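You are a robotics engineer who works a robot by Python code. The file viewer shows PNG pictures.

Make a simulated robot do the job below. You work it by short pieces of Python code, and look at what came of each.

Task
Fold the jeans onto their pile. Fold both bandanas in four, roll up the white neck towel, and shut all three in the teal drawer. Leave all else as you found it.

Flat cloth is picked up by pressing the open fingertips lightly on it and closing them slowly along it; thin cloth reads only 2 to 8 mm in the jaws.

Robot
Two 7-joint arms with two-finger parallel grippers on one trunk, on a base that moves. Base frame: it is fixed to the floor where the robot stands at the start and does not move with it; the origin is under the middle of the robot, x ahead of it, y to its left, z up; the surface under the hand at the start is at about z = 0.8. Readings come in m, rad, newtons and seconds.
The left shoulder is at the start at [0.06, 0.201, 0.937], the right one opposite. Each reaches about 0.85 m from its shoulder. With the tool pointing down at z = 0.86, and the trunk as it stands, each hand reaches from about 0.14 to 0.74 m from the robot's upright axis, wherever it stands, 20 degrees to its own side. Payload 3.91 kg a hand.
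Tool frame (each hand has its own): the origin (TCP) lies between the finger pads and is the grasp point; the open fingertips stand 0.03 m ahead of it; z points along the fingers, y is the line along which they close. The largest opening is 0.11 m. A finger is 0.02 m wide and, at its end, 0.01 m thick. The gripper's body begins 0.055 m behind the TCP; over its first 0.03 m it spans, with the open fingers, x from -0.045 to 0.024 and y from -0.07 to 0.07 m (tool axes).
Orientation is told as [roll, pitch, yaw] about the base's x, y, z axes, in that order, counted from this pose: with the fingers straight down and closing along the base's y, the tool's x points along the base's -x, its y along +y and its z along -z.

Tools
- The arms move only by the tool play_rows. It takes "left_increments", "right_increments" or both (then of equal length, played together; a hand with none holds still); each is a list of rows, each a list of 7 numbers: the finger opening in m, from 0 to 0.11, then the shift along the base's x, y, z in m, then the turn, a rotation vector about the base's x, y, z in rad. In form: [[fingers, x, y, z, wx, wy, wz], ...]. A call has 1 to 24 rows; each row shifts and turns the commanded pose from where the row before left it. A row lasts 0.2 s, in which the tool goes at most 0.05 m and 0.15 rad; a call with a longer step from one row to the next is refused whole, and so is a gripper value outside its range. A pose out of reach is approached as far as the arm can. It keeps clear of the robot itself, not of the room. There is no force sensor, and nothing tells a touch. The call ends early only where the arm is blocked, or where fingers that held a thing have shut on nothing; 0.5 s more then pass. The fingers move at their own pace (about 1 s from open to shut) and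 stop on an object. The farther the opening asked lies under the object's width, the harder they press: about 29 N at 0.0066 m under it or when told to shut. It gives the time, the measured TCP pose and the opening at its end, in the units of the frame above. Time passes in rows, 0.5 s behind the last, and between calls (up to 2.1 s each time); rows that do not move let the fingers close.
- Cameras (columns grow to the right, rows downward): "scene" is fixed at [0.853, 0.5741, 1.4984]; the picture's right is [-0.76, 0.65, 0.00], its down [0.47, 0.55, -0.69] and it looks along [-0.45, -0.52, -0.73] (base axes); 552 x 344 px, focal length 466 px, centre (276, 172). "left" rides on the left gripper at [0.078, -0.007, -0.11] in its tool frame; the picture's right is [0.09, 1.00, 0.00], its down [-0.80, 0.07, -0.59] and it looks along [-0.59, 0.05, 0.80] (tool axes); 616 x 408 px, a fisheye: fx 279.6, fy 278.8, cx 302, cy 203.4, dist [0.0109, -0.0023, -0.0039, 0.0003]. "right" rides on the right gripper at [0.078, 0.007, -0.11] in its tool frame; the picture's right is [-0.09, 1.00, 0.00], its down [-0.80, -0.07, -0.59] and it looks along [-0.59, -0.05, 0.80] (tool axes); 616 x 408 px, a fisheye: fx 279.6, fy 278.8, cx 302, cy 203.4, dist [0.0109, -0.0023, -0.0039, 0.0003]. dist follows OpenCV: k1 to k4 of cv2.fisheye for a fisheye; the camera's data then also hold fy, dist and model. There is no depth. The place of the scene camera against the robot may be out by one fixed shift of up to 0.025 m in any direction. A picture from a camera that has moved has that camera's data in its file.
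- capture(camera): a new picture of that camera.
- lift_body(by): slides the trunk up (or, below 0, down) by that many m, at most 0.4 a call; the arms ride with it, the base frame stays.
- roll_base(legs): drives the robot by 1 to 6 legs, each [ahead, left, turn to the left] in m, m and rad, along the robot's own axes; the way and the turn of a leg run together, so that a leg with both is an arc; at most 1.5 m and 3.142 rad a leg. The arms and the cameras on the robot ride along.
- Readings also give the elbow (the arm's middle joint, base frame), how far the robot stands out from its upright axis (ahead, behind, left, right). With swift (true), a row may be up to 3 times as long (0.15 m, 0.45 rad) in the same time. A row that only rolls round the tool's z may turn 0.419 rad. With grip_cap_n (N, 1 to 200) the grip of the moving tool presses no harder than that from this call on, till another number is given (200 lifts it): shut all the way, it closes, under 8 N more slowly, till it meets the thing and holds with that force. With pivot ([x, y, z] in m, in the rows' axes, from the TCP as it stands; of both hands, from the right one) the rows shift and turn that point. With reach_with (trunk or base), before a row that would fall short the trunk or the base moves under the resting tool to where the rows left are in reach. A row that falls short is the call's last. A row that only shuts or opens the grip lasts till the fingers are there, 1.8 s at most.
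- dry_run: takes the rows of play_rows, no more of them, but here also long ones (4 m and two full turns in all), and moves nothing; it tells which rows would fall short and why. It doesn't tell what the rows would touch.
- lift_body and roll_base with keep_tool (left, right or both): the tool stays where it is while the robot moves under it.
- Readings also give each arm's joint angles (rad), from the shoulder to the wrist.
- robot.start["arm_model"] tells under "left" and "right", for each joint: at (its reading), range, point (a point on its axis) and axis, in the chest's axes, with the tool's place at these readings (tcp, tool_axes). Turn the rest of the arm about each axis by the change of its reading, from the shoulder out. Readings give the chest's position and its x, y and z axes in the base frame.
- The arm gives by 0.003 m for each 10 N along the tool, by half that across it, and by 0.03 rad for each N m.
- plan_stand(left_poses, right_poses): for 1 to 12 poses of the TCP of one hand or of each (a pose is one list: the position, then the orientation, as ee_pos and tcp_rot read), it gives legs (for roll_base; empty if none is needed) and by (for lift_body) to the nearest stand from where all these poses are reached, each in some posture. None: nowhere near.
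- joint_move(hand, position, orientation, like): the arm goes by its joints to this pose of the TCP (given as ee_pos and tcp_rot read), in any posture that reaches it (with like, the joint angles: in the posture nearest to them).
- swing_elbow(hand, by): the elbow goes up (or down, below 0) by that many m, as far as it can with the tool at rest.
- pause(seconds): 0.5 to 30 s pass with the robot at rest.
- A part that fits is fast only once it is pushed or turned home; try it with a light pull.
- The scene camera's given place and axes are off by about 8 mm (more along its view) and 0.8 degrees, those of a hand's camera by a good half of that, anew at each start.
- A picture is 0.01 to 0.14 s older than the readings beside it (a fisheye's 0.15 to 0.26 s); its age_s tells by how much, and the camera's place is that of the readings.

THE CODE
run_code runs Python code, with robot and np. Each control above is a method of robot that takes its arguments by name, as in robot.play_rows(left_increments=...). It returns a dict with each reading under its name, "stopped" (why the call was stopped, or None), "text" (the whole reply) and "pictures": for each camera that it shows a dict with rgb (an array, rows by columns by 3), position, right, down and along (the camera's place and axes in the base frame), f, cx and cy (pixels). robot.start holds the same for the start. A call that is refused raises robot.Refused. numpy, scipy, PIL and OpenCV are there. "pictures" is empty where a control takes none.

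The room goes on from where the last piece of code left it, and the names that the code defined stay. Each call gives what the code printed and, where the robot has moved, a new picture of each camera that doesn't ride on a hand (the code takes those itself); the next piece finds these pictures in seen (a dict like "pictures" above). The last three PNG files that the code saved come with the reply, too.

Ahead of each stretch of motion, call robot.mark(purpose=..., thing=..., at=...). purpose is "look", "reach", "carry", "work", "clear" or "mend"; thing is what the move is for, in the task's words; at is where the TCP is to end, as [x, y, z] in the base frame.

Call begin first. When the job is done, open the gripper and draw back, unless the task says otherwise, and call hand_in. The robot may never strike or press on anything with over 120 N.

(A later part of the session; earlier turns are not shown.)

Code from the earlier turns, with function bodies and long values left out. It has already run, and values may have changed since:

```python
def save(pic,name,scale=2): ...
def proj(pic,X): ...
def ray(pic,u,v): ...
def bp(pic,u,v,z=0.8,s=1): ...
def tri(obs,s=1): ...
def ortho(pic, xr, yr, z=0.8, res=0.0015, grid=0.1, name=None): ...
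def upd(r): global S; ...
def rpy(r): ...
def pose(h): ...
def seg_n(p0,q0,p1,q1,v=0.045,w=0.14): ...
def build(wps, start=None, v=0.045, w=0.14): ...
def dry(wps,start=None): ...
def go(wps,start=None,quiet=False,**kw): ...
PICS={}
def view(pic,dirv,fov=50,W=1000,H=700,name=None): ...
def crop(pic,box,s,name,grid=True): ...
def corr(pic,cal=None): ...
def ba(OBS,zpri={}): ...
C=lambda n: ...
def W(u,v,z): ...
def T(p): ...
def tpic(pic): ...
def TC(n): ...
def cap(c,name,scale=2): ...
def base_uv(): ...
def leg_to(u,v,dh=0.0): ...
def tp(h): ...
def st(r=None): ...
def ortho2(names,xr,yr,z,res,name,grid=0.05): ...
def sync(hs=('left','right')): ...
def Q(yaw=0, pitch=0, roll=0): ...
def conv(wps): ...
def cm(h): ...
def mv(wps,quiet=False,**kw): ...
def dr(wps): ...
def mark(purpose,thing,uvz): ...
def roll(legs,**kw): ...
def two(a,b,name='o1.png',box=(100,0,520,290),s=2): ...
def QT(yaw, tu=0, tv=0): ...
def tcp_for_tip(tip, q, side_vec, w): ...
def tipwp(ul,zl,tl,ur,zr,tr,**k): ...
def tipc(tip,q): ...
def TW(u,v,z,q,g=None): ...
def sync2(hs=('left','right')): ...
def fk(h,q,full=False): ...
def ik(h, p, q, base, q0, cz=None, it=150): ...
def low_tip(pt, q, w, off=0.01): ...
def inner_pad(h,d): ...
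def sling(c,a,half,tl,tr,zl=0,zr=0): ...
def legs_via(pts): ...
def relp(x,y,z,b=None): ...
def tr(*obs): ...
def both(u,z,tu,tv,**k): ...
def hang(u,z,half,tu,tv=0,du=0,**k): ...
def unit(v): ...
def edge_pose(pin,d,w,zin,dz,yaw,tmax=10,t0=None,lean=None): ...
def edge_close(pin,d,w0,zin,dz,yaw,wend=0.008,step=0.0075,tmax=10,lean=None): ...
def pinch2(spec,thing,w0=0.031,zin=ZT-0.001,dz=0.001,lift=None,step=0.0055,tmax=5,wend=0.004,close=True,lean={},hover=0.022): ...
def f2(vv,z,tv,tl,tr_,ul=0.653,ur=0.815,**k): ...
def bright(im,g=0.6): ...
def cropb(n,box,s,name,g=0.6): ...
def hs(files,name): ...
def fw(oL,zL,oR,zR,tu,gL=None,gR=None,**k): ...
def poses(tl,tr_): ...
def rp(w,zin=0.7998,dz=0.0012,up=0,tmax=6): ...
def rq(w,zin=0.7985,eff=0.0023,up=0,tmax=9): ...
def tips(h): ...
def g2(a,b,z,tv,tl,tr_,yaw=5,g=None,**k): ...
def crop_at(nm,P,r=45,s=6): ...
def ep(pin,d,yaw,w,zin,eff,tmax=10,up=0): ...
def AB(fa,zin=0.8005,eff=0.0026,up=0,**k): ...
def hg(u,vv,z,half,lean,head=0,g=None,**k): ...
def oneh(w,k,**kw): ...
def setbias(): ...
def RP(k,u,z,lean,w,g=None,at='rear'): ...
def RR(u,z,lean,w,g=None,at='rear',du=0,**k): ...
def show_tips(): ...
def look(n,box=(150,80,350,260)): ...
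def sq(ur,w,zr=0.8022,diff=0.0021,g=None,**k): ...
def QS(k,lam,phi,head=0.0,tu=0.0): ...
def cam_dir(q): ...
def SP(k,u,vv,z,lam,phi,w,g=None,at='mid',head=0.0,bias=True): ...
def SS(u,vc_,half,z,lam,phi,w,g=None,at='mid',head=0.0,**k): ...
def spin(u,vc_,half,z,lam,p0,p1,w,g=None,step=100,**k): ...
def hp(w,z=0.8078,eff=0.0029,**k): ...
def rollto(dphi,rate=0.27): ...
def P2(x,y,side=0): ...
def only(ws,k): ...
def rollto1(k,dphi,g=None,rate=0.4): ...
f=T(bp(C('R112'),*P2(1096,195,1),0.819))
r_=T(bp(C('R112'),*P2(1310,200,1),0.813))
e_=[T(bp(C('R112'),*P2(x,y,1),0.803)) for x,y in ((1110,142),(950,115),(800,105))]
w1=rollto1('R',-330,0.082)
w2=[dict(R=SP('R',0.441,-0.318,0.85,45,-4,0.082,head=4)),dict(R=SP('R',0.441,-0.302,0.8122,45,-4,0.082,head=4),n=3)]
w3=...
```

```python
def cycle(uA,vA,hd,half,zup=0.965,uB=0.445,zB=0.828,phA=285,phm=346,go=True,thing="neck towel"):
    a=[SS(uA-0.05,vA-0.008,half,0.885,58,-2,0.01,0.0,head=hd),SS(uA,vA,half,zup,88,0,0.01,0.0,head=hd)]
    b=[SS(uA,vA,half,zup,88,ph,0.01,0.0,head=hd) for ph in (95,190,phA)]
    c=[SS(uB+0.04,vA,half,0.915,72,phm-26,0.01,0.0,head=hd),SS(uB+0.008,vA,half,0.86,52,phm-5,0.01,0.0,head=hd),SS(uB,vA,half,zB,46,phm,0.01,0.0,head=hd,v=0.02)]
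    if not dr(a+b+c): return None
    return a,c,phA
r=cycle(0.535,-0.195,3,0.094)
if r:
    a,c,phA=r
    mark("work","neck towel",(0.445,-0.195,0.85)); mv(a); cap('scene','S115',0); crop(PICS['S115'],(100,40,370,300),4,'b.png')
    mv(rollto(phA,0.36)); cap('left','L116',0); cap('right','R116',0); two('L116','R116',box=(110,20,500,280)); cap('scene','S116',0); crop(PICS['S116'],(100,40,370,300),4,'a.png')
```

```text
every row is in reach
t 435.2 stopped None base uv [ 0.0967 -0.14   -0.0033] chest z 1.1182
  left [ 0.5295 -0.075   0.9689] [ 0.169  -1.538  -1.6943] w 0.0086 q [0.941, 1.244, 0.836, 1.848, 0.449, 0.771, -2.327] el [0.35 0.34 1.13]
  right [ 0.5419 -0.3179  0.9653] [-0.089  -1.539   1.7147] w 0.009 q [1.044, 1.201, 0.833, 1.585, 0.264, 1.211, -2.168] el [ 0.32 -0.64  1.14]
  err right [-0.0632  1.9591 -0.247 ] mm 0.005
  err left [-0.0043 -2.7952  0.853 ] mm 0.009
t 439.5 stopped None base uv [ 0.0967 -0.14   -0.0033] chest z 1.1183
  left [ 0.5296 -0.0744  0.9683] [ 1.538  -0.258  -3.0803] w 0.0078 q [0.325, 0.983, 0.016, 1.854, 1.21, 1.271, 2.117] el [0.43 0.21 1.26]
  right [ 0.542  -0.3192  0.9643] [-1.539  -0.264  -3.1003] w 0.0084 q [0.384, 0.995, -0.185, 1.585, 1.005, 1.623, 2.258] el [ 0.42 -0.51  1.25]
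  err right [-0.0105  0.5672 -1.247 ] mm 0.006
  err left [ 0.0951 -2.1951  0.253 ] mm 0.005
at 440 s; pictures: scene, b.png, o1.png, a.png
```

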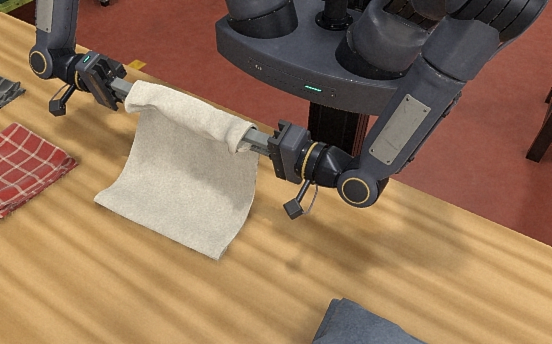

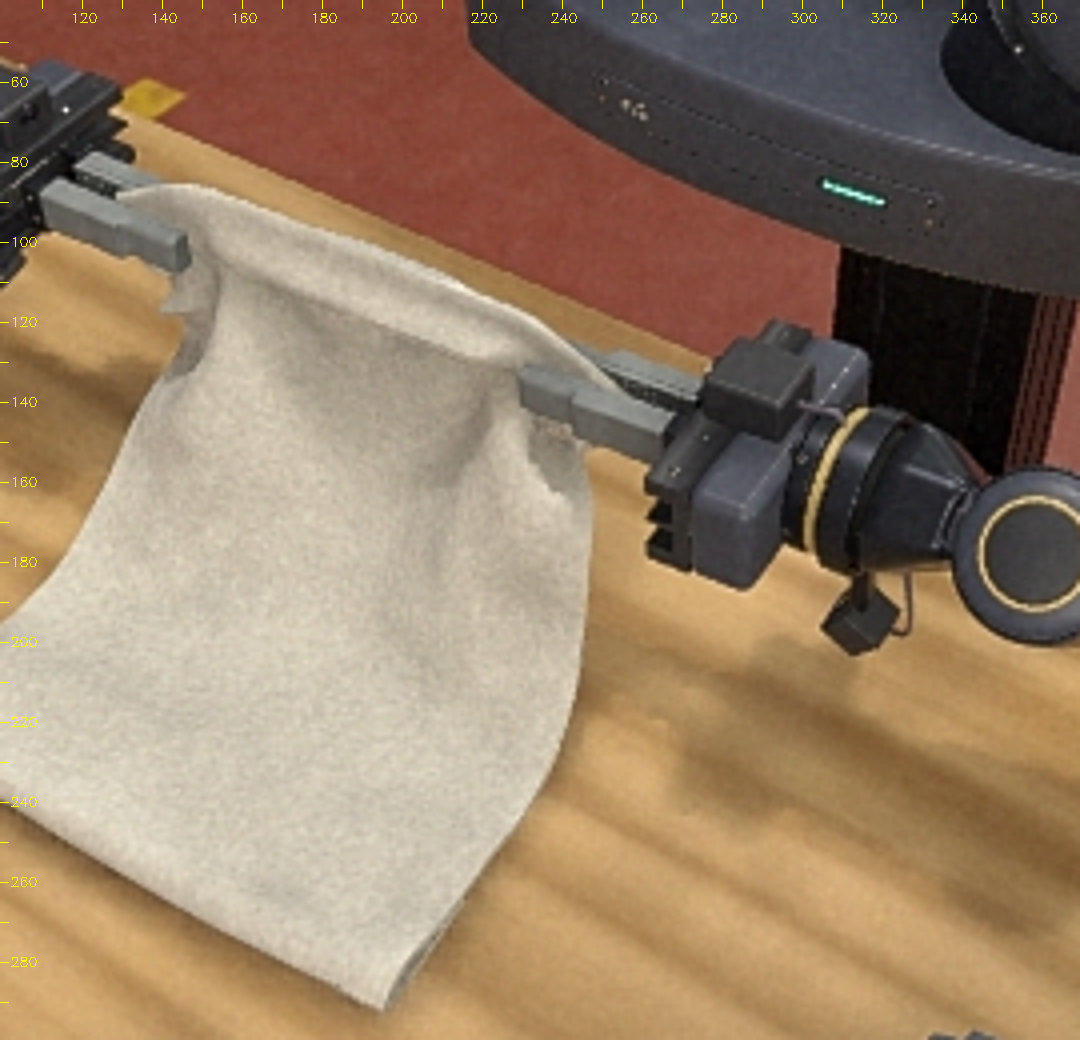

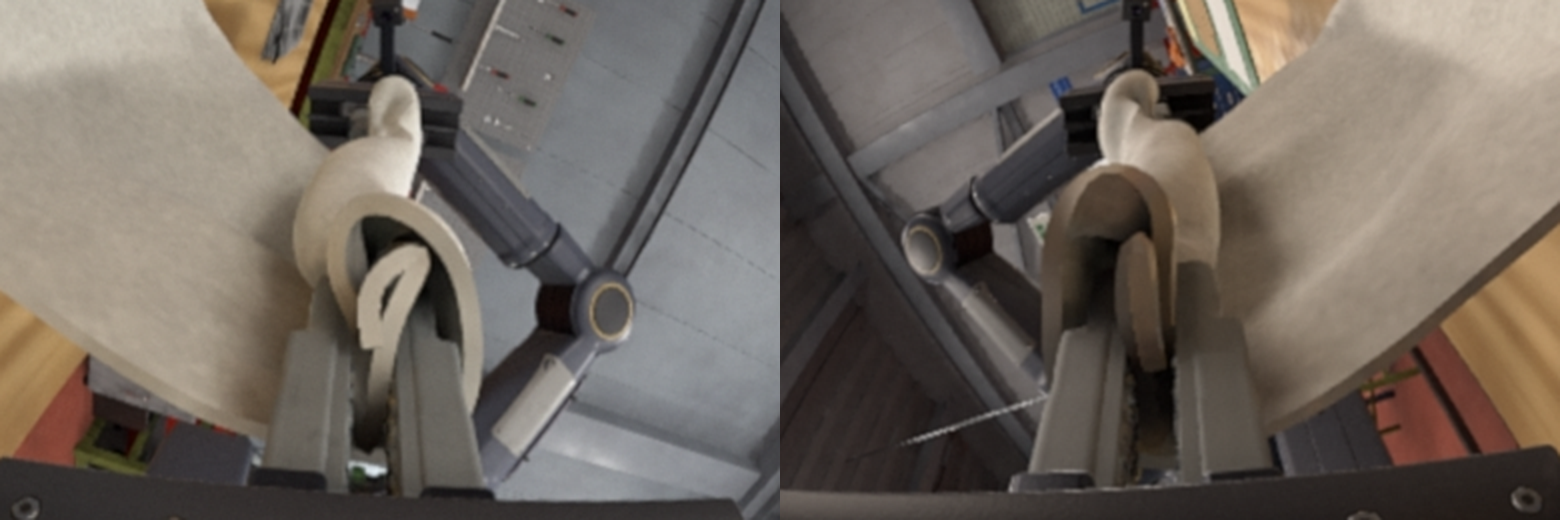

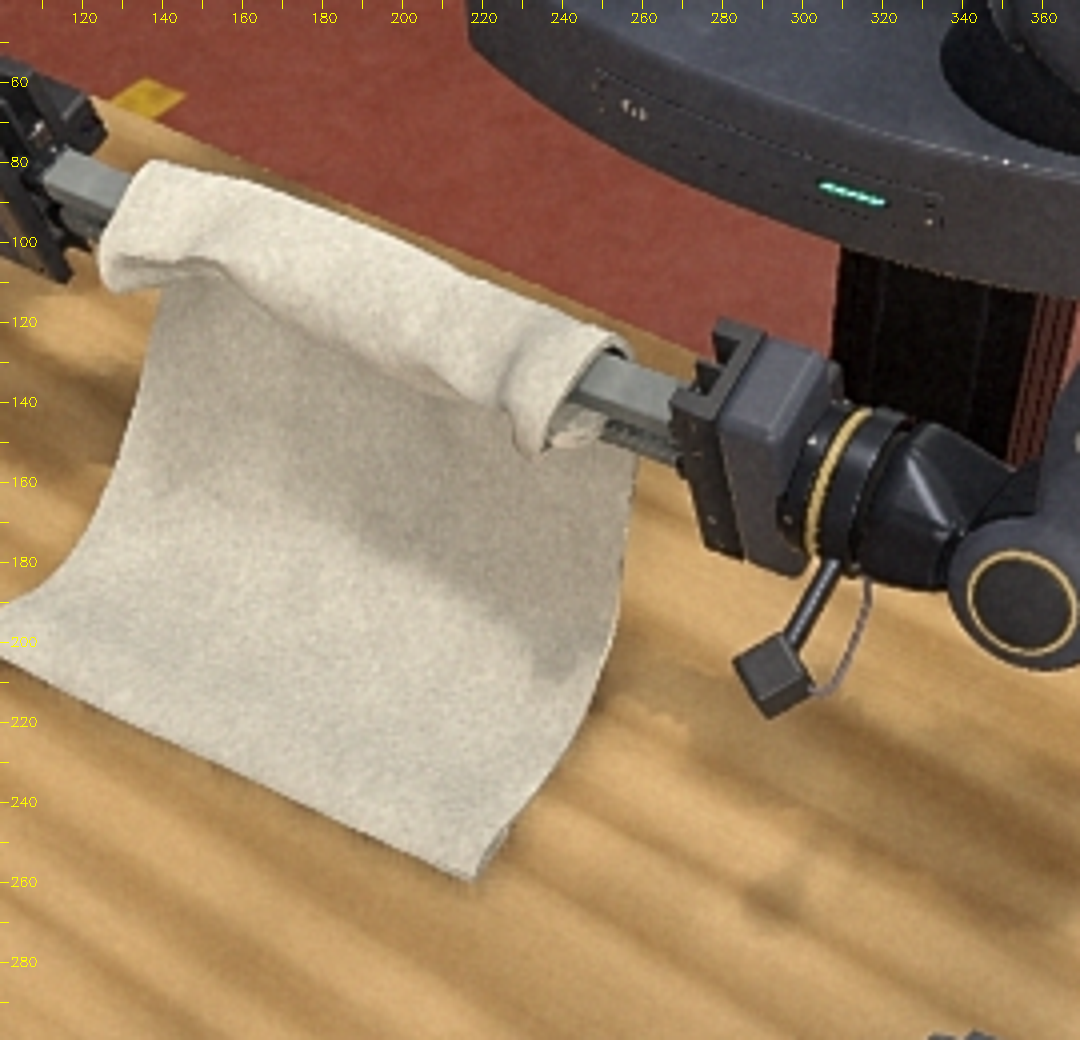

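```python
uB,vA,hd,half=0.445,-0.195,3,0.094
for phm in (360,352,345):
    c=[SS(uB+0.04,vA,half,0.915,72,phm-32,0.01,0.0,head=hd),SS(uB+0.008,vA,half,0.86,52,phm-6,0.01,0.0,head=hd),SS(uB,vA,half,0.828,46,phm,0.01,0.0,head=hd,v=0.02)]
    d=[SS(uB+0.002,vA,half,0.826,46,phm,0.013,0.0135,head=hd,n=3),SS(uB+0.002,vA,half+0.028,0.842,46,phm-5,0.013,0.0135,head=hd,v=0.015),SS(uB+0.002,vA,half+0.055,0.864,46,phm-10,0.013,0.0135,head=hd,v=0.02)]
    ok=dr(c+d)
    if ok: break
if ok:
    print(phm); mv(c); cap('left','L117',0); cap('right','R117',0); two('L117','R117','b.png',box=(110,20,500,280))
    mark("clear","neck towel",(uB,vA+0.17,0.885)); mv(d); look(118,box=(130,80,370,300))
```

```text
left hand would fall short: row 2, 3, 4, 5, 6, 7, 8, 9, 10, 11 (row 2: joint 7 at its end (1 is at the shoulder); short by 0.006 m and 0.07 rad; another posture of the arm reaches the last pose; with reach_with the robot looks for a place from which the rows are in reach)
right hand would fall short: row 3, 4, 5, 6, 7, 8 (row 3: joint 7 at its end (1 is at the shoulder); short by 0.008 m and 0.035 rad; another posture of the arm reaches the last pose; with reach_with the robot looks for a place from which the rows are in reach)
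every row is in reach
352
t 443.0 stopped None base uv [ 0.0967 -0.14   -0.0033] chest z 1.1184
  left [ 0.4393 -0.0821  0.8504] [ 0.14   -0.796  -1.7183] w 0.0078 q [-0.002, 0.965, -0.192, 2.19, 1.564, 0.613, 2.944] el [0.44 0.13 1.3 ]
  right [ 0.4518 -0.3113  0.8468] [-0.143  -0.791   1.8247] w 0.0084 q [-0.127, 1.056, -0.74, 2.019, 1.274, 1.108, 3.011] el [ 0.45 -0.36  1.29]
  err right [ 0.2351  0.0721 -1.5398] mm 0.003
  err left [-0.6886 -1.4995 -0.4398] mm 0.005
t 445.8 stopped None base uv [ 0.0967 -0.14   -0.0033] chest z 1.1182
  left [ 0.4382 -0.0268  0.8858] [ 0.307  -0.752  -1.9523] w 0.012 q [0.037, 0.791, -0.316, 2.222, 1.272, 0.703, 2.958] el [0.4  0.15 1.34]
  right [ 0.4567 -0.3669  0.8824] [-0.309  -0.751   2.0637] w 0.0132 q [-0.082, 0.949, -0.85, 1.963, 1.098, 1.218, 2.904] el [ 0.43 -0.39  1.31]
  err right [ 0.2475 -0.5716 -1.9398] mm 0.004
  err left [-0.8765 -1.1062 -1.0398] mm 0.003
at 446 s; pictures: scene, b.png, o1.png, a.png
```

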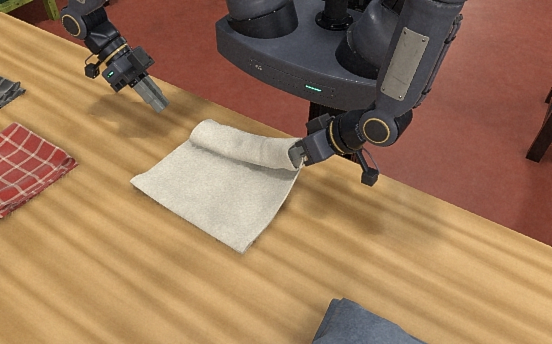

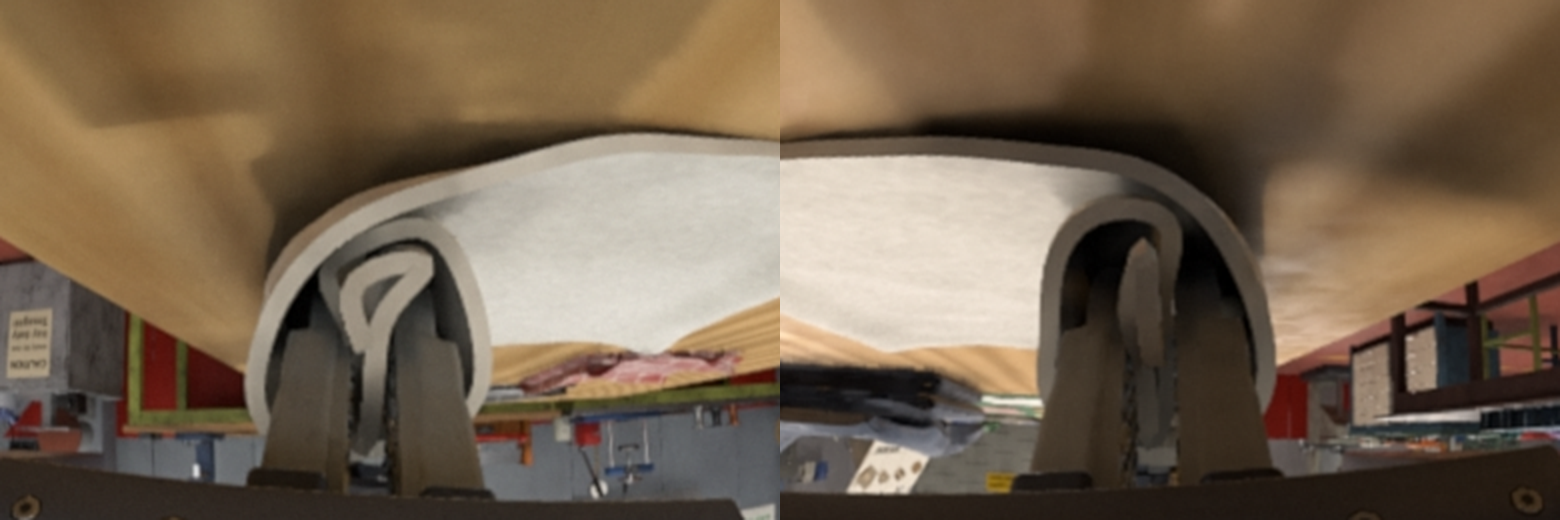

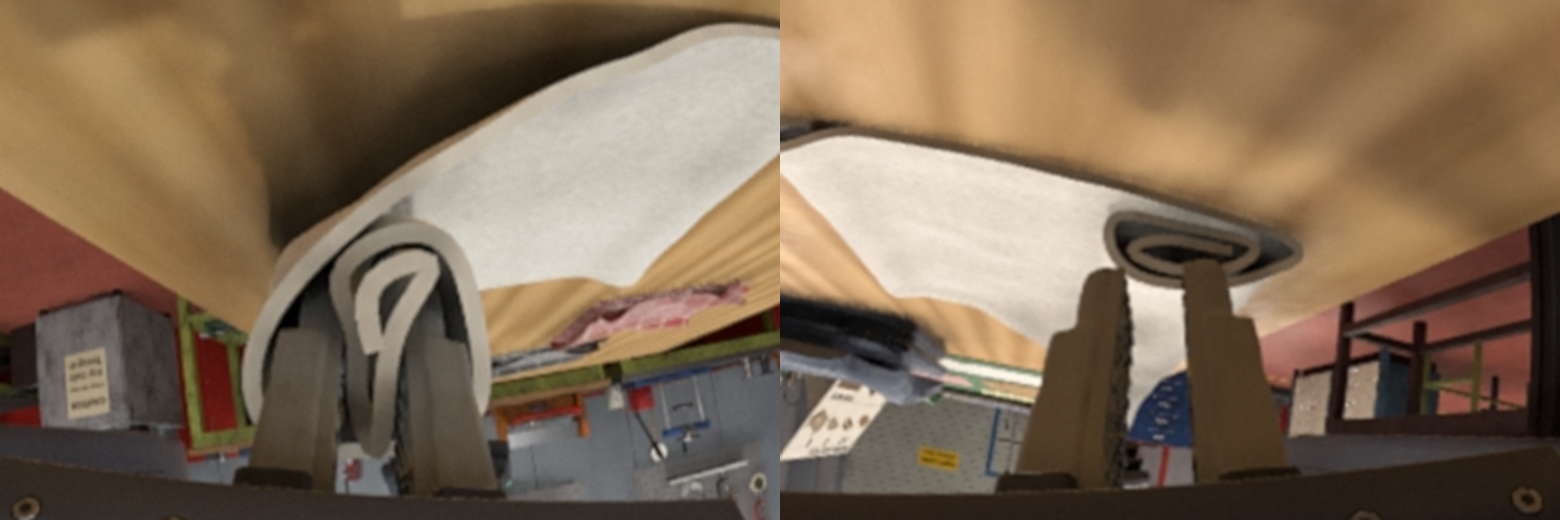

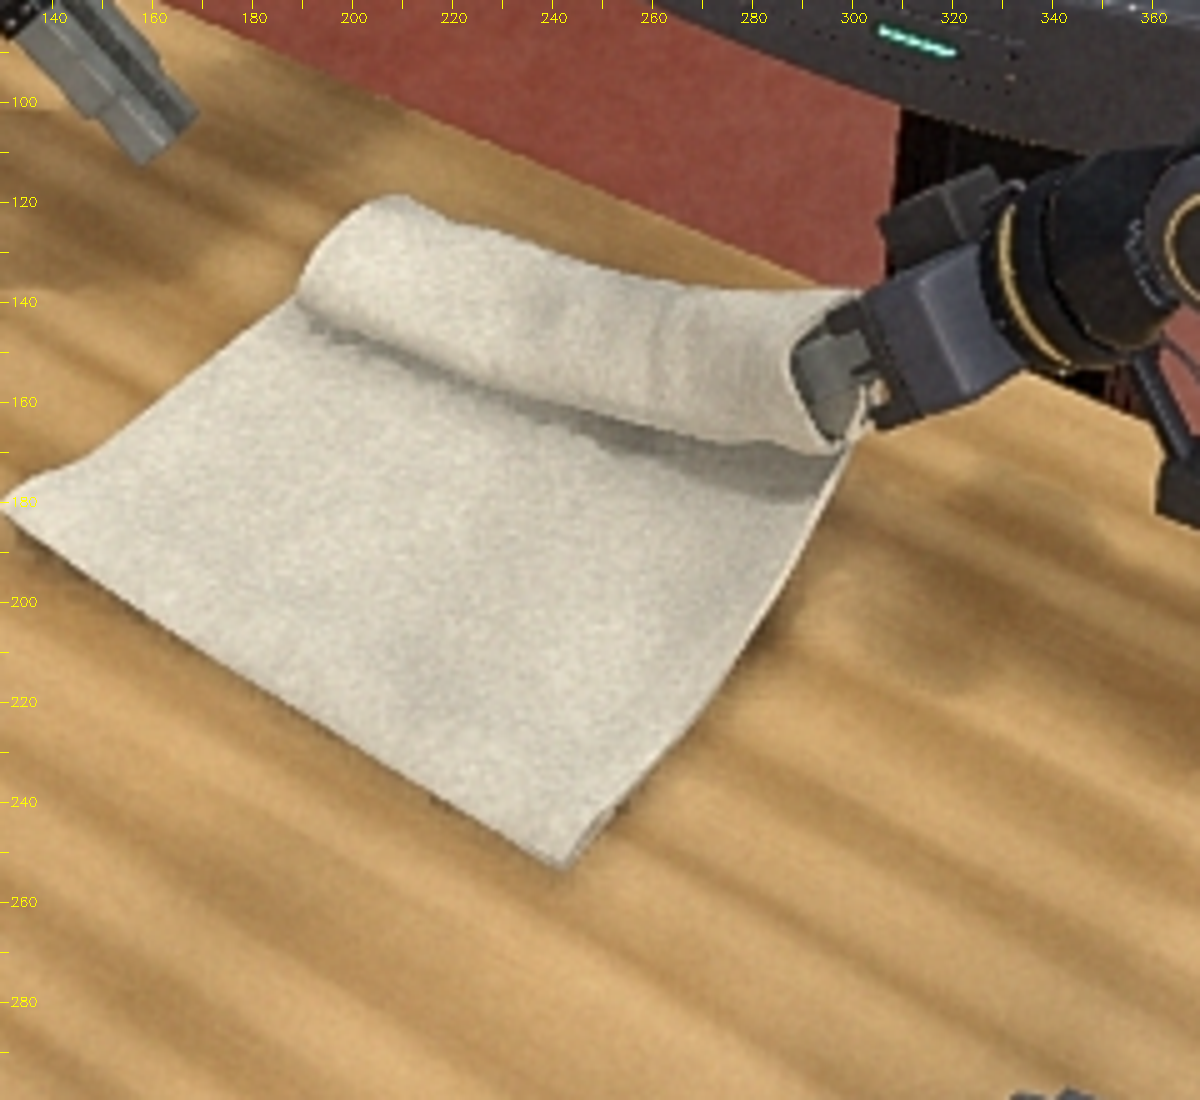

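```python
f=T(bp(C('R118'),*P2(1104,235,1),0.82)); r_=T(bp(C('R118'),*P2(1303,250,1),0.813)); e_=[T(bp(C('R118'),*P2(x,y,1),0.803)) for x,y in ((1230,218),(1120,186),(950,150),(850,133))]
print(f,r_,e_)
print([T(bp(C('S118'),x,y,0.816)).round(3) for x,y in ((189,139),(205,146),(225,156),(250,163))],[T(bp(C('S118'),x,y,0.822)).round(3) for x,y in ((210,119),(225,125),(245,131),(265,137))])
print([T(bp(C('S118'),x,y,0.805)).round(3) for x,y in ((131,182),(242,253),(270,220))])
```

```text
[ 0.4691 -0.2703  0.82  ] [ 0.3891 -0.2894  0.813 ] [array([ 0.4194, -0.2794,  0.803 ]), array([ 0.4676, -0.2841,  0.803 ]), array([ 0.5376, -0.2869,  0.803 ]), array([ 0.5817, -0.2895,  0.803 ])]
[array([ 0.462, -0.272,  0.816]), array([ 0.461, -0.23 ,  0.816]), array([ 0.463, -0.176,  0.816]), array([ 0.452, -0.121,  0.816])] [array([ 0.39 , -0.268,  0.822]), array([ 0.388, -0.228,  0.822]), array([ 0.381, -0.18 ,  0.822]), array([ 0.374, -0.133,  0.822])]
[array([ 0.614, -0.299,  0.805]), array([ 0.636, -0.018,  0.805]), array([ 0.548, -0.014,  0.805])]
at 446 s; pictures: none, as the robot has not moved
```

```python
w1=rollto1('R',-332,0.093)
w2=[dict(R=SP('R',0.425,-0.255,0.856,45,-3,0.093,head=2),L=SP('L',0.438,-0.046,0.832,46,342,0.012,0.012,head=3)),dict(R=SP('R',0.425,-0.236,0.8132,45,-3,0.093,head=2),n=3)]
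w3=[dict(R=SP('R',0.436,-0.236,0.8135,45,-4,0.018,0.0,head=2),n=5,ramp=True),dict(R=SP('R',0.436,-0.236,0.8135,45,-4,0.018,0.0,head=2),L=SP('L',0.438,-0.046,0.832,46,342,0.012,0.017,head=3),n=3)]
w4=[dict(L=SP('L',0.438,-0.015,0.848,46,340,0.016,0.017,head=3),v=0.015),dict(L=SP('L',0.438,0.018,0.868,46,338,0.016,0.017,head=3),v=0.02)]
if dr(w1+w2+w3+w4):
    mark("reach","neck towel",(0.425,-0.257,0.834)); mv(w1,quiet=True); mv(w2); show_tips(); cap('right','R119',0)
    mark("work","neck towel",(0.436,-0.257,0.834)); mv(w3,quiet=True); show_tips(); cap('right','R120',0); two('R119','R120','b.png',box=(110,20,500,280))
    mark("clear","neck towel",(0.438,0.04,0.89)); mv(w4); look(121,box=(130,80,370,300))
```

```text
every row is in reach
t 451.2 stopped None base uv [ 0.0967 -0.14   -0.0033] chest z 1.1179
  left [ 0.4369 -0.0272  0.8542] [ 0.307  -0.752  -1.9523] w 0.012 q [0.096, 0.897, -0.283, 2.187, 1.351, 0.682, 2.838] el [0.42 0.16 1.31]
  right [ 0.4263 -0.2582  0.8318] [-0.056  -0.785   1.6827] w 0.093 q [0.744, 1.004, 0.417, 2.143, 0.098, 0.267, -2.224] el [ 0.37 -0.58  1.22]
  err right [ 0.0471 -0.0494 -2.1132] mm 0.003
  err left [-0.9742 -1.7117 -0.6398] mm 0.003
left w 0.012 rear [ 0.4323 -0.0477  0.832 ] front [ 0.4438 -0.0496  0.8346]
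right w 0.093 rear [ 0.3793 -0.2404  0.8088] front [ 0.4719 -0.2337  0.8125]
left w 0.017 rear [ 0.4294 -0.0469  0.8309] front [ 0.4457 -0.0498  0.8347]
right w 0.0191 rear [ 0.4269 -0.2383  0.8113] front [ 0.4459 -0.2367  0.8123]
t 455.6 stopped None base uv [ 0.0967 -0.14   -0.0033] chest z 1.1179
  left [0.4374 0.0381 0.8902] [ 0.37   -0.733  -2.0503] w 0.017 q [0.127, 0.744, -0.442, 2.154, 1.052, 0.848, 2.943] el [0.39 0.17 1.34]
  right [ 0.4368 -0.2587  0.8328] [-0.077  -0.789   1.7097] w 0.0191 q [0.735, 1.005, 0.426, 2.11, 0.089, 0.297, -2.222] el [ 0.37 -0.58  1.22]
  err left [-0.4473 -0.476  -0.6398] mm 0.006
at 456 s; pictures: scene, b.png, o1.png, a.png
```

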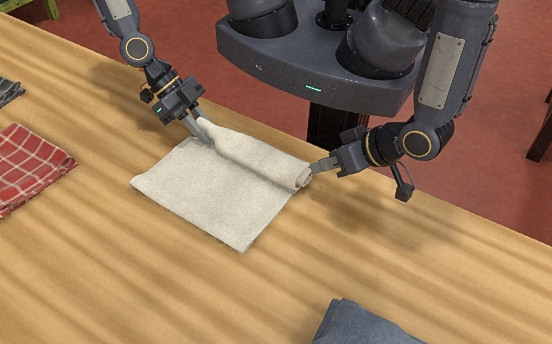

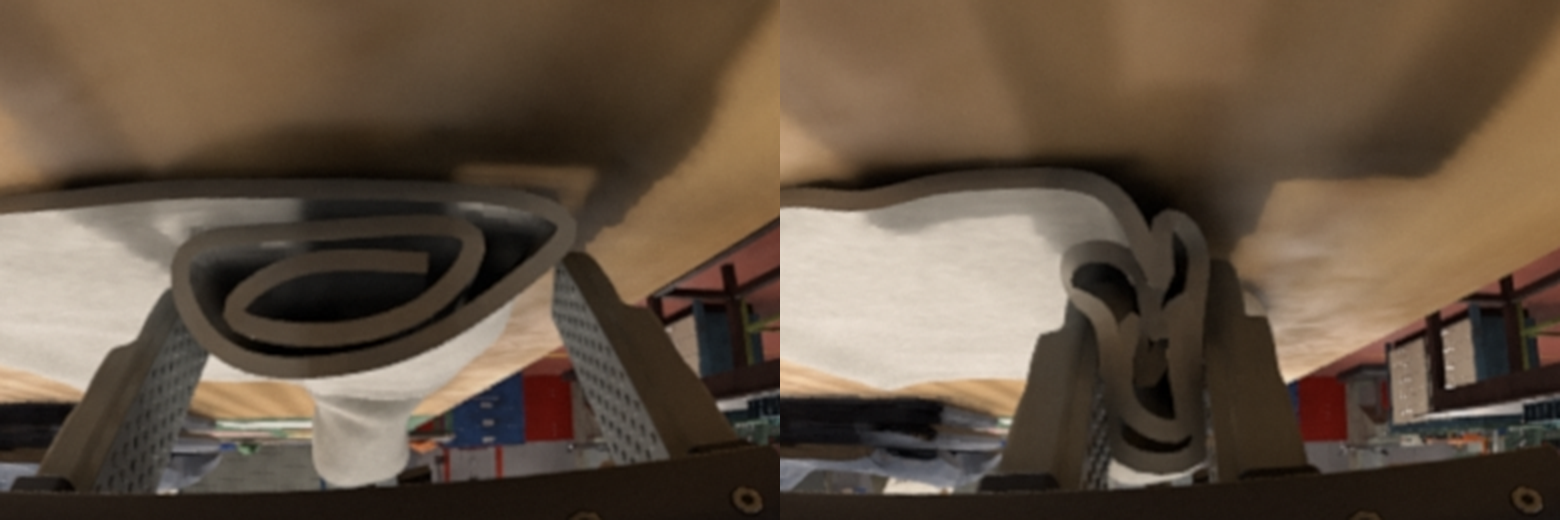

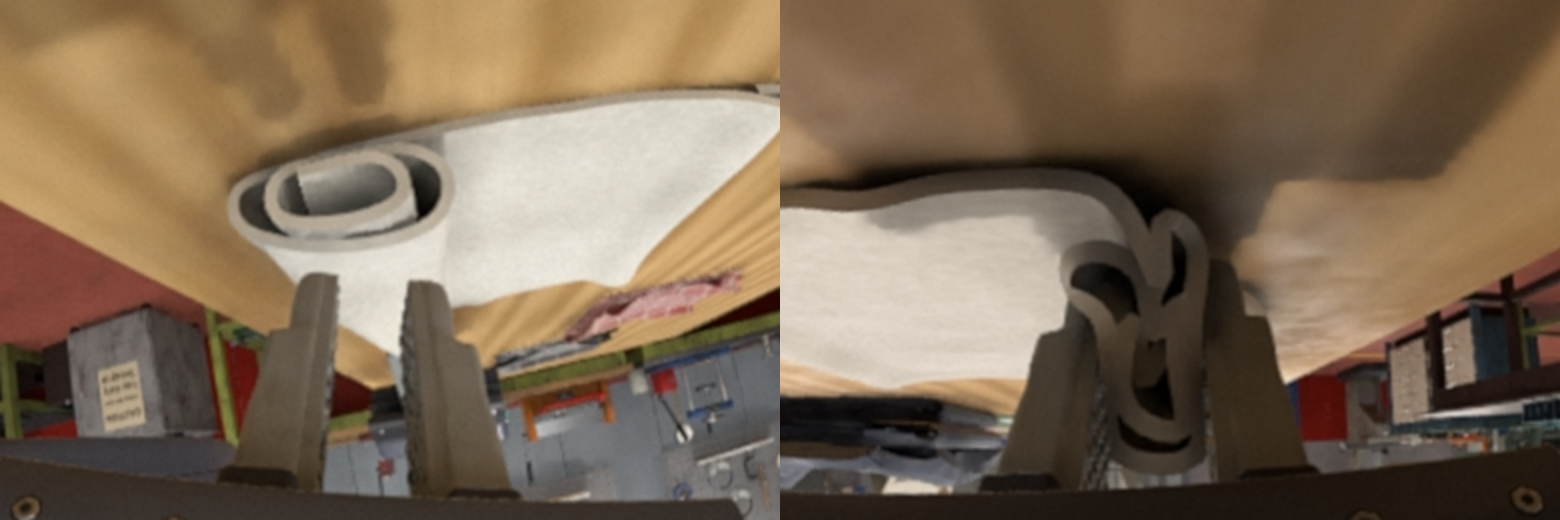

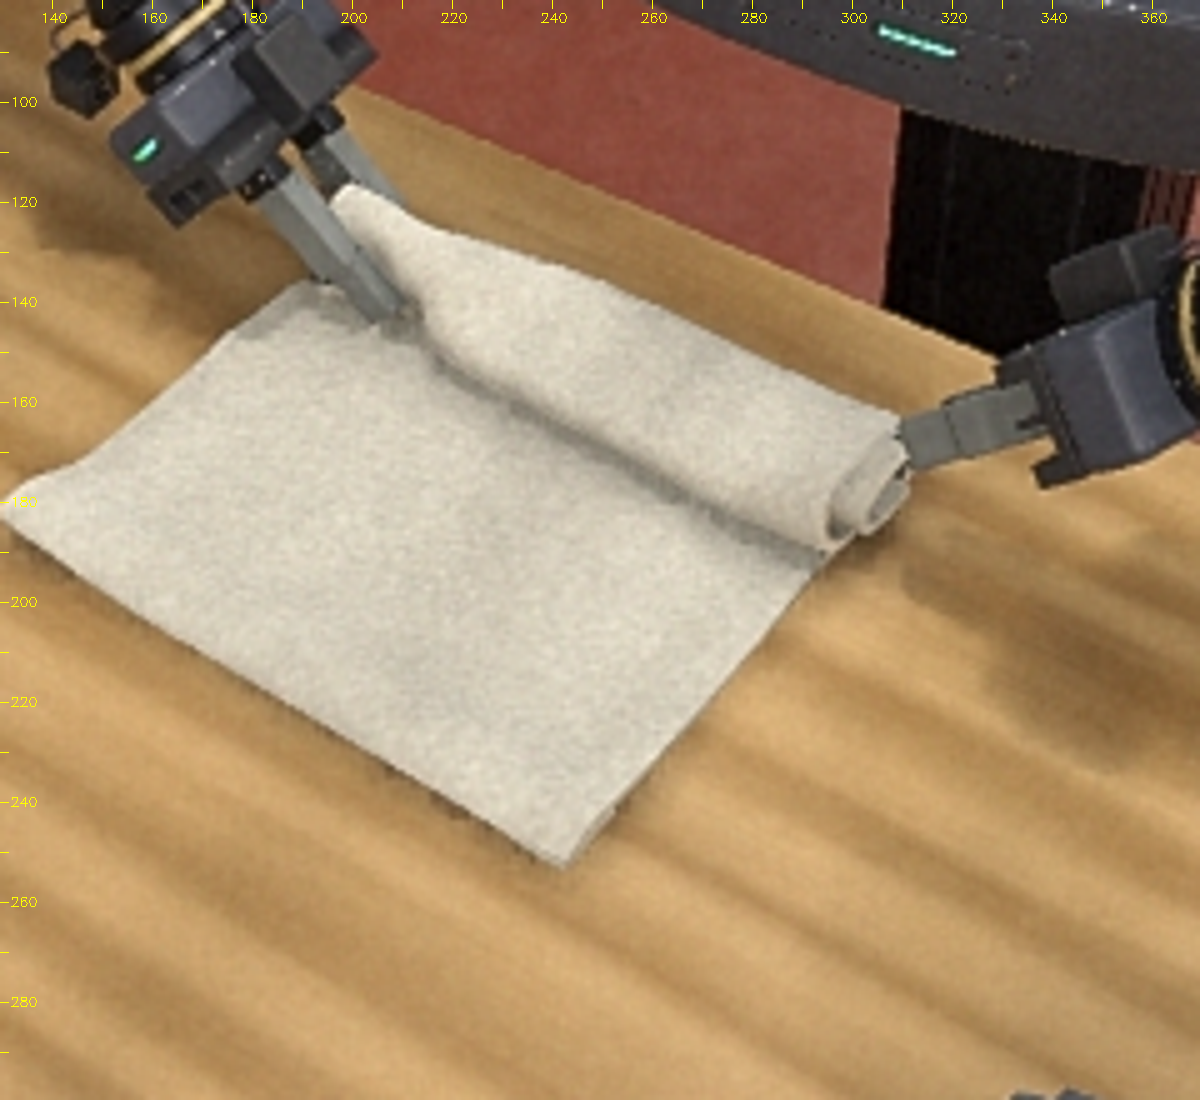

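```python
f=tr(('S121',294,184),('L121',*P2(456,190))); r_=T(bp(C('L121'),*P2(227,210),0.815)); print(f,r_,[T(bp(C('L121'),*P2(x,y),0.803)).round(3) for x,y in ((330,150),(450,122),(600,98))])
print([T(bp(C('S121'),x,y,0.816)).round(3) for x,y in ((294,187),(275,180),(250,168))],[T(bp(C('S121'),x,y,0.822)).round(3) for x,y in ((308,162),(290,155),(265,142))])
uc=0.5*(r_[0]+f[0][0])-0.002; print(uc)
```

```text
(array([ 0.4698, -0.008 ,  0.8316]), array([0.0028, 0.0028])) [ 0.3926 -0.0039  0.815 ] [array([ 0.433, -0.005,  0.803]), array([ 0.477, -0.007,  0.803]), array([ 0.535, -0.01 ,  0.803])]
[array([ 0.461, -0.012,  0.816]), array([ 0.465, -0.053,  0.816]), array([ 0.464, -0.113,  0.816])] [array([ 0.391, -0.019,  0.822]), array([ 0.393, -0.06 ,  0.822]), array([ 0.387, -0.125,  0.822])]
0.429193770407766
at 456 s; pictures: none, as the robot has not moved
```

```python
w1=rollto1('L',-328,0.094)
w2=[dict(L=SP('L',0.428,-0.028,0.858,45,-3,0.094,head=1)),dict(L=SP('L',0.428,-0.046,0.8118,45,-3,0.094,head=1),n=3)]
w3=[dict(L=SP('L',0.434,-0.046,0.812,45,-4,0.018,0.0,head=1),n=5,ramp=True),dict(L=SP('L',0.434,-0.046,0.812,45,-4,0.018,0.0,head=1),n=3)]
if dr(w1+w2+w3):
    mark("reach","neck towel",(0.428,-0.025,0.834)); mv(w1,quiet=True); mv(w2); show_tips(); cap('left','L122',0)
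    mark("work","neck towel",(0.434,-0.025,0.834)); mv(w3,quiet=True); show_tips(); cap('left','L123',0); two('L122','L123','b.png',box=(110,20,500,280))
    vA,hd,half=-0.142,1,0.095
    a=[SS(0.47,vA,half,0.89,58,-2,0.018,0.0,head=hd),SS(0.54,vA,half,1.05,88,0,0.018,0.0,head=hd)]
    if dr(a+[SS(0.54,vA,half,1.05,88,ph,0.018,0.0,head=hd) for ph in (95,190,280)]):
        mv(a); cap('scene','S124',0); crop(PICS['S124'],(80,20,370,300),4,'a.png')
```

```text
every row is in reach
t 460.9 stopped None base uv [ 0.0967 -0.14   -0.0033] chest z 1.1179
  left [ 0.4277 -0.0272  0.8339] [ 0.059  -0.785  -1.6363] w 0.0945 q [0.888, 1.068, 0.581, 2.173, -0.536, 0.234, -1.6] el [0.35 0.33 1.19]
  right [ 0.4368 -0.2586  0.8328] [-0.077  -0.789   1.7097] w 0.0191 q [0.735, 1.005, 0.426, 2.11, 0.089, 0.297, -2.222] el [ 0.37 -0.58  1.22]
  err left [-0.936  -1.396  -1.1132] mm 0.006
left w 0.0945 rear [ 0.3809 -0.0473  0.8107] front [ 0.4753 -0.0495  0.8147]
right w 0.0191 rear [ 0.4266 -0.238   0.8112] front [ 0.4456 -0.2364  0.8122]
left w 0.016 rear [ 0.4262 -0.0482  0.8124] front [ 0.4421 -0.0487  0.8132]
right w 0.0191 rear [ 0.4267 -0.238   0.8112] front [ 0.4457 -0.2363  0.8122]
every row is in reach
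t 465.5 stopped None base uv [ 0.0967 -0.14   -0.0033] chest z 1.1179
  left [ 0.5375 -0.0228  1.0529] [ 0.187  -1.527  -1.7453] w 0.0158 q [1.164, 1.299, 1.295, 1.834, -0.044, 0.89, -1.703] el [0.29 0.37 1.1 ]
  right [ 0.5427 -0.2635  1.0505] [-0.094  -1.527   1.6897] w 0.0178 q [0.934, 0.974, 0.853, 1.77, 0.511, 1.066, -2.169] el [ 0.32 -0.62  1.22]
  err right [ 0.068   4.4648 -0.047 ] mm 0.012
  err left [-1.2941 -4.733  -0.147 ] mm 0.013
at 466 s; pictures: scene, b.png, a.png
```

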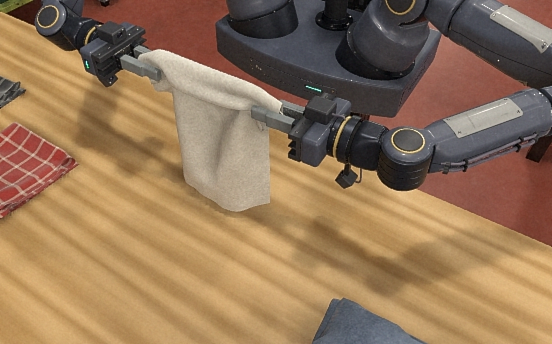

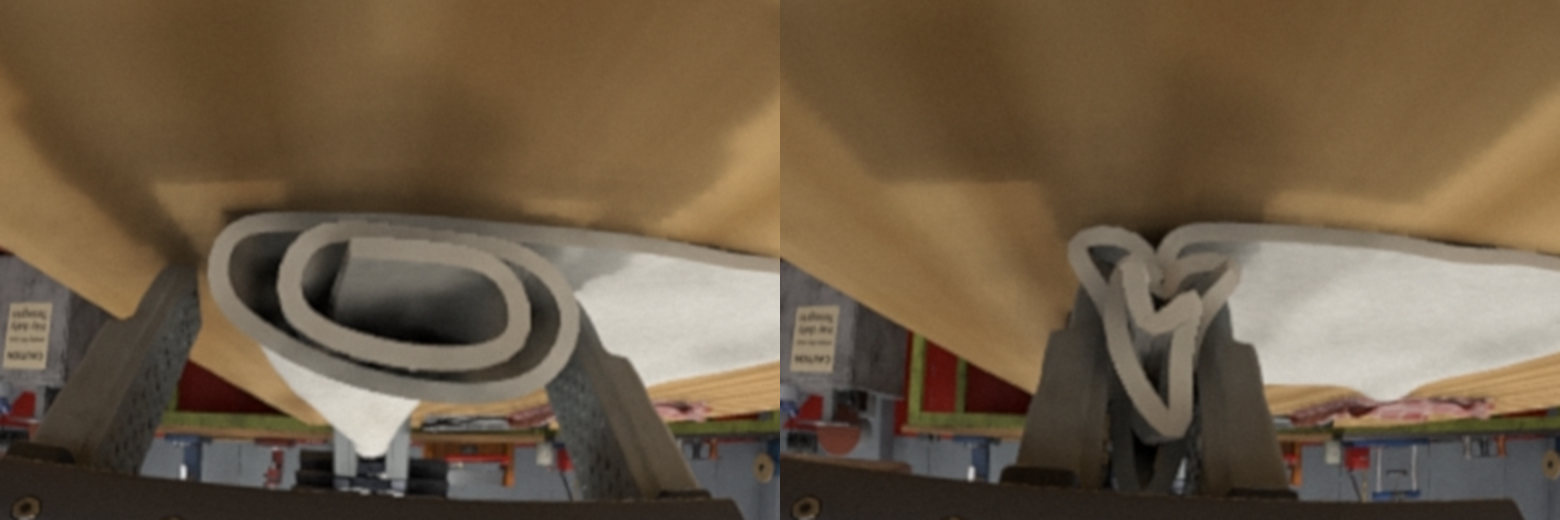

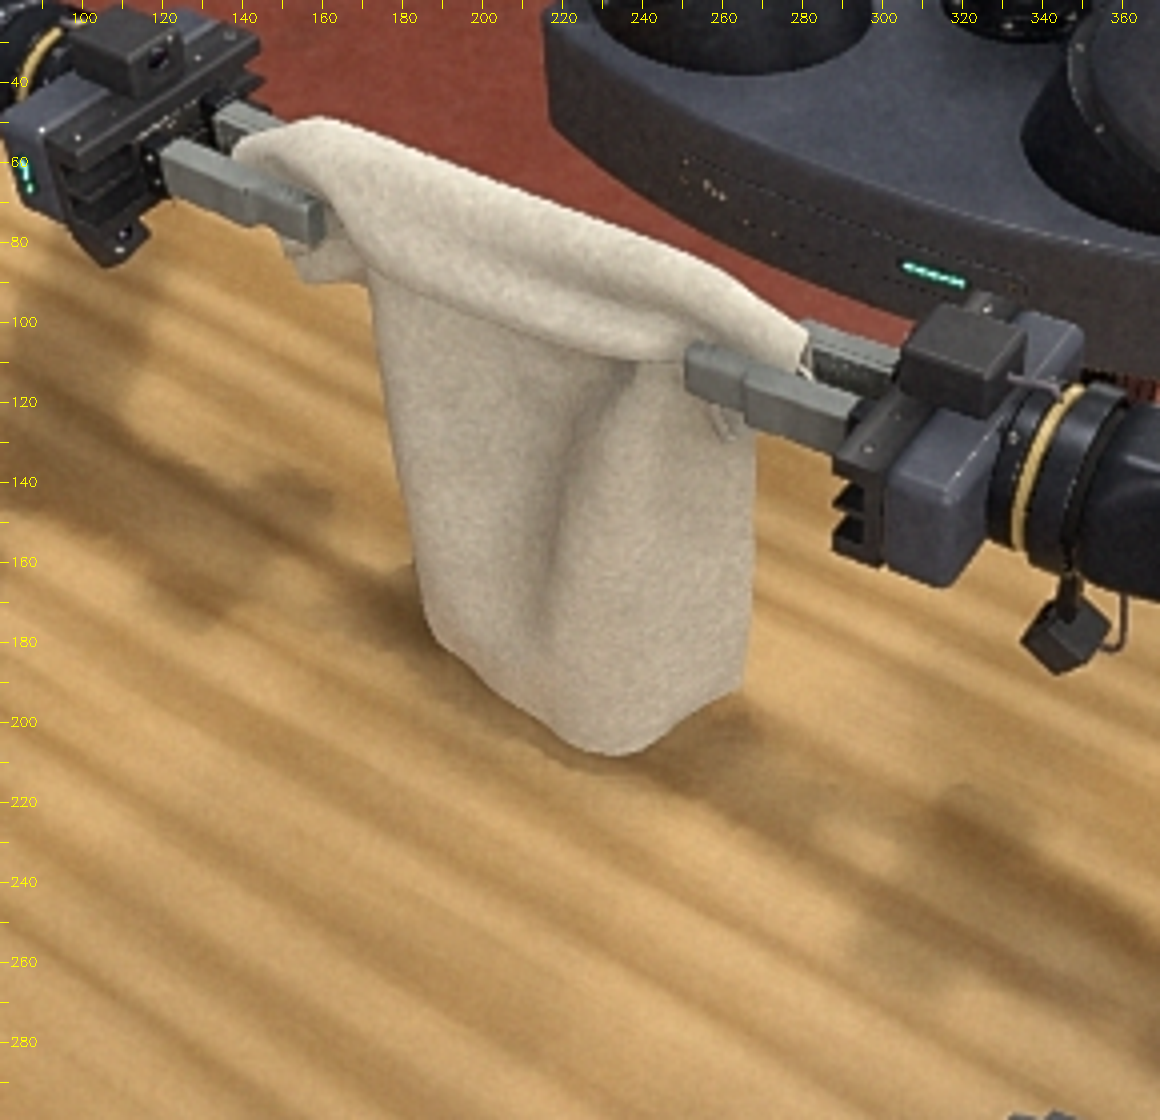

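```python
half=0.0915
mark("work","neck towel",(0.45,vA,0.855))
mv([SS(0.54,vA,half,1.05,88,0,0.018,0.0,head=hd)],quiet=True)
mv(rollto(280,0.36)); cap('left','L125',0); cap('right','R125',0); two('L125','R125',box=(110,20,500,280)); cap('scene','S125',0); crop(PICS['S125'],(80,20,370,300),4,'a.png')
```

```text
t 470.0 stopped None base uv [ 0.0967 -0.14   -0.0033] chest z 1.1186
  left [ 0.5384 -0.0237  1.0532] [ 1.539  -0.162  -3.1163] w 0.0132 q [0.559, 0.761, 0.283, 1.834, 0.974, 1.276, 2.349] el [0.36 0.26 1.31]
  right [ 0.5423 -0.2635  1.0504] [-1.538  -0.162  -3.1293] w 0.0147 q [0.326, 0.766, -0.024, 1.775, 1.07, 1.463, 2.292] el [ 0.38 -0.5   1.32]
  err right [-0.2818  1.0001 -0.147 ] mm 0.013
  err left [-0.5083 -2.1571  0.153 ] mm 0.013
at 471 s; pictures: scene, o1.png, a.png
```

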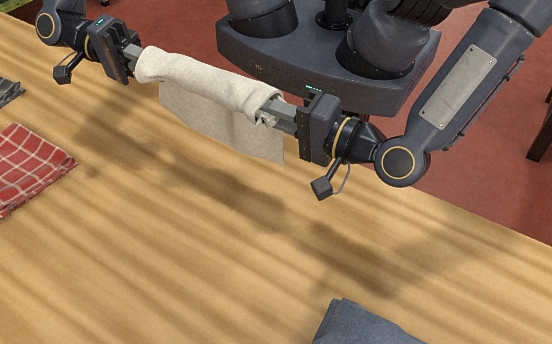

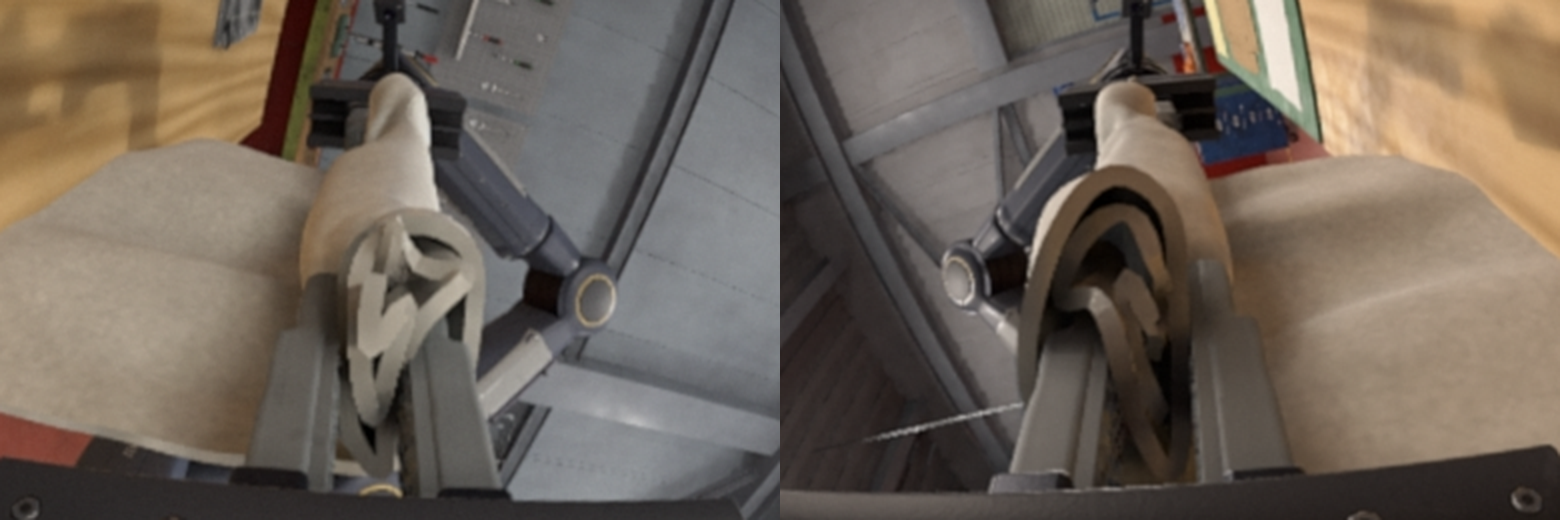

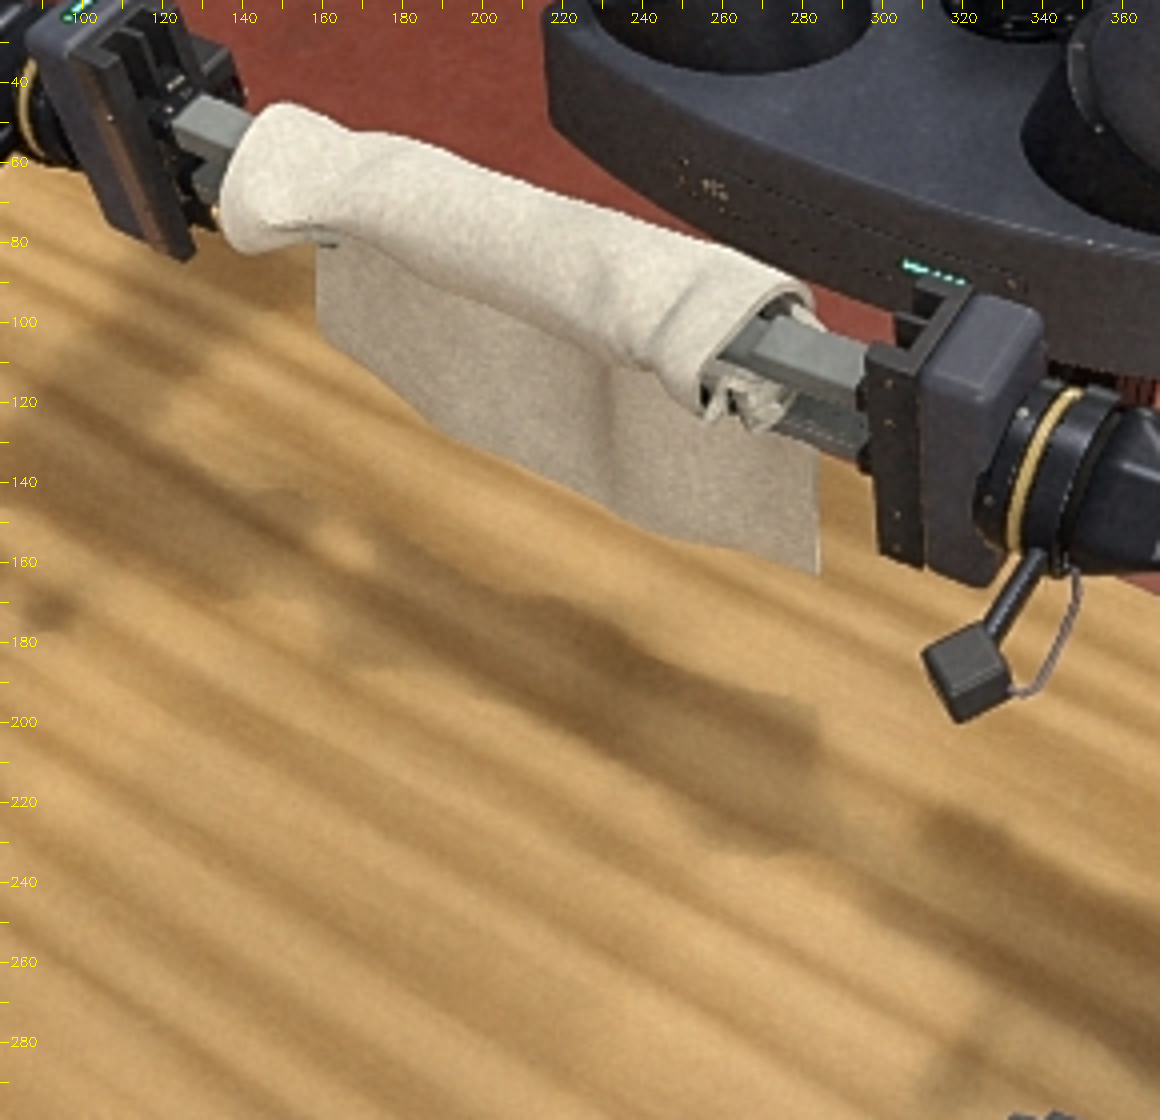

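```python
for phm in (354,349,344):
    c=[SS(0.555,vA,half,0.965,84,292,0.016,0.0,head=hd),SS(0.51,vA,half+0.001,0.90,64,phm-28,0.016,0.0,head=hd,v=0.03),SS(0.462,vA,half+0.003,0.852,50,phm-5,0.016,0.0,head=hd,v=0.03),SS(0.447,vA,half+0.003,0.831,46,phm,0.016,0.0,head=hd,v=0.02)]
    ok=dr(c)
    if ok: break
if ok:
    print(phm); mv(c); look(126,box=(130,80,370,300))
```

```text
left hand would fall short: row 9 (row 9: joint 7 at its end (1 is at the shoulder); short by 0.004 m and 0.017 rad; another posture of the arm reaches the last pose; with reach_with the robot looks for a place from which the rows are in reach)
right hand would fall short: row 9 (row 9: joint 7 at its end (1 is at the shoulder); short by 0.01 m and 0.052 rad; another posture of the arm reaches the last pose; with reach_with the robot looks for a place from which the rows are in reach)
every row is in reach
349
t 475.9 stopped None base uv [ 0.0967 -0.14   -0.0033] chest z 1.1184
  left [ 0.4447 -0.0281  0.8521] [ 0.201  -0.782  -1.8353] w 0.013 q [0.04, 0.922, -0.333, 2.143, 1.316, 0.733, 2.993] el [0.43 0.14 1.31]
  right [ 0.449  -0.2587  0.8495] [-0.203  -0.78    1.8717] w 0.013 q [-0.068, 0.97, -0.471, 2.101, 1.318, 0.852, 2.995] el [ 0.44 -0.39  1.3 ]
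  err right [-0.5677  0.3561 -1.8398] mm 0.009
  err left [-1.2741 -1.1999 -1.7398] mm 0.007
at 476 s; pictures: scene, o1.png, a.png
```

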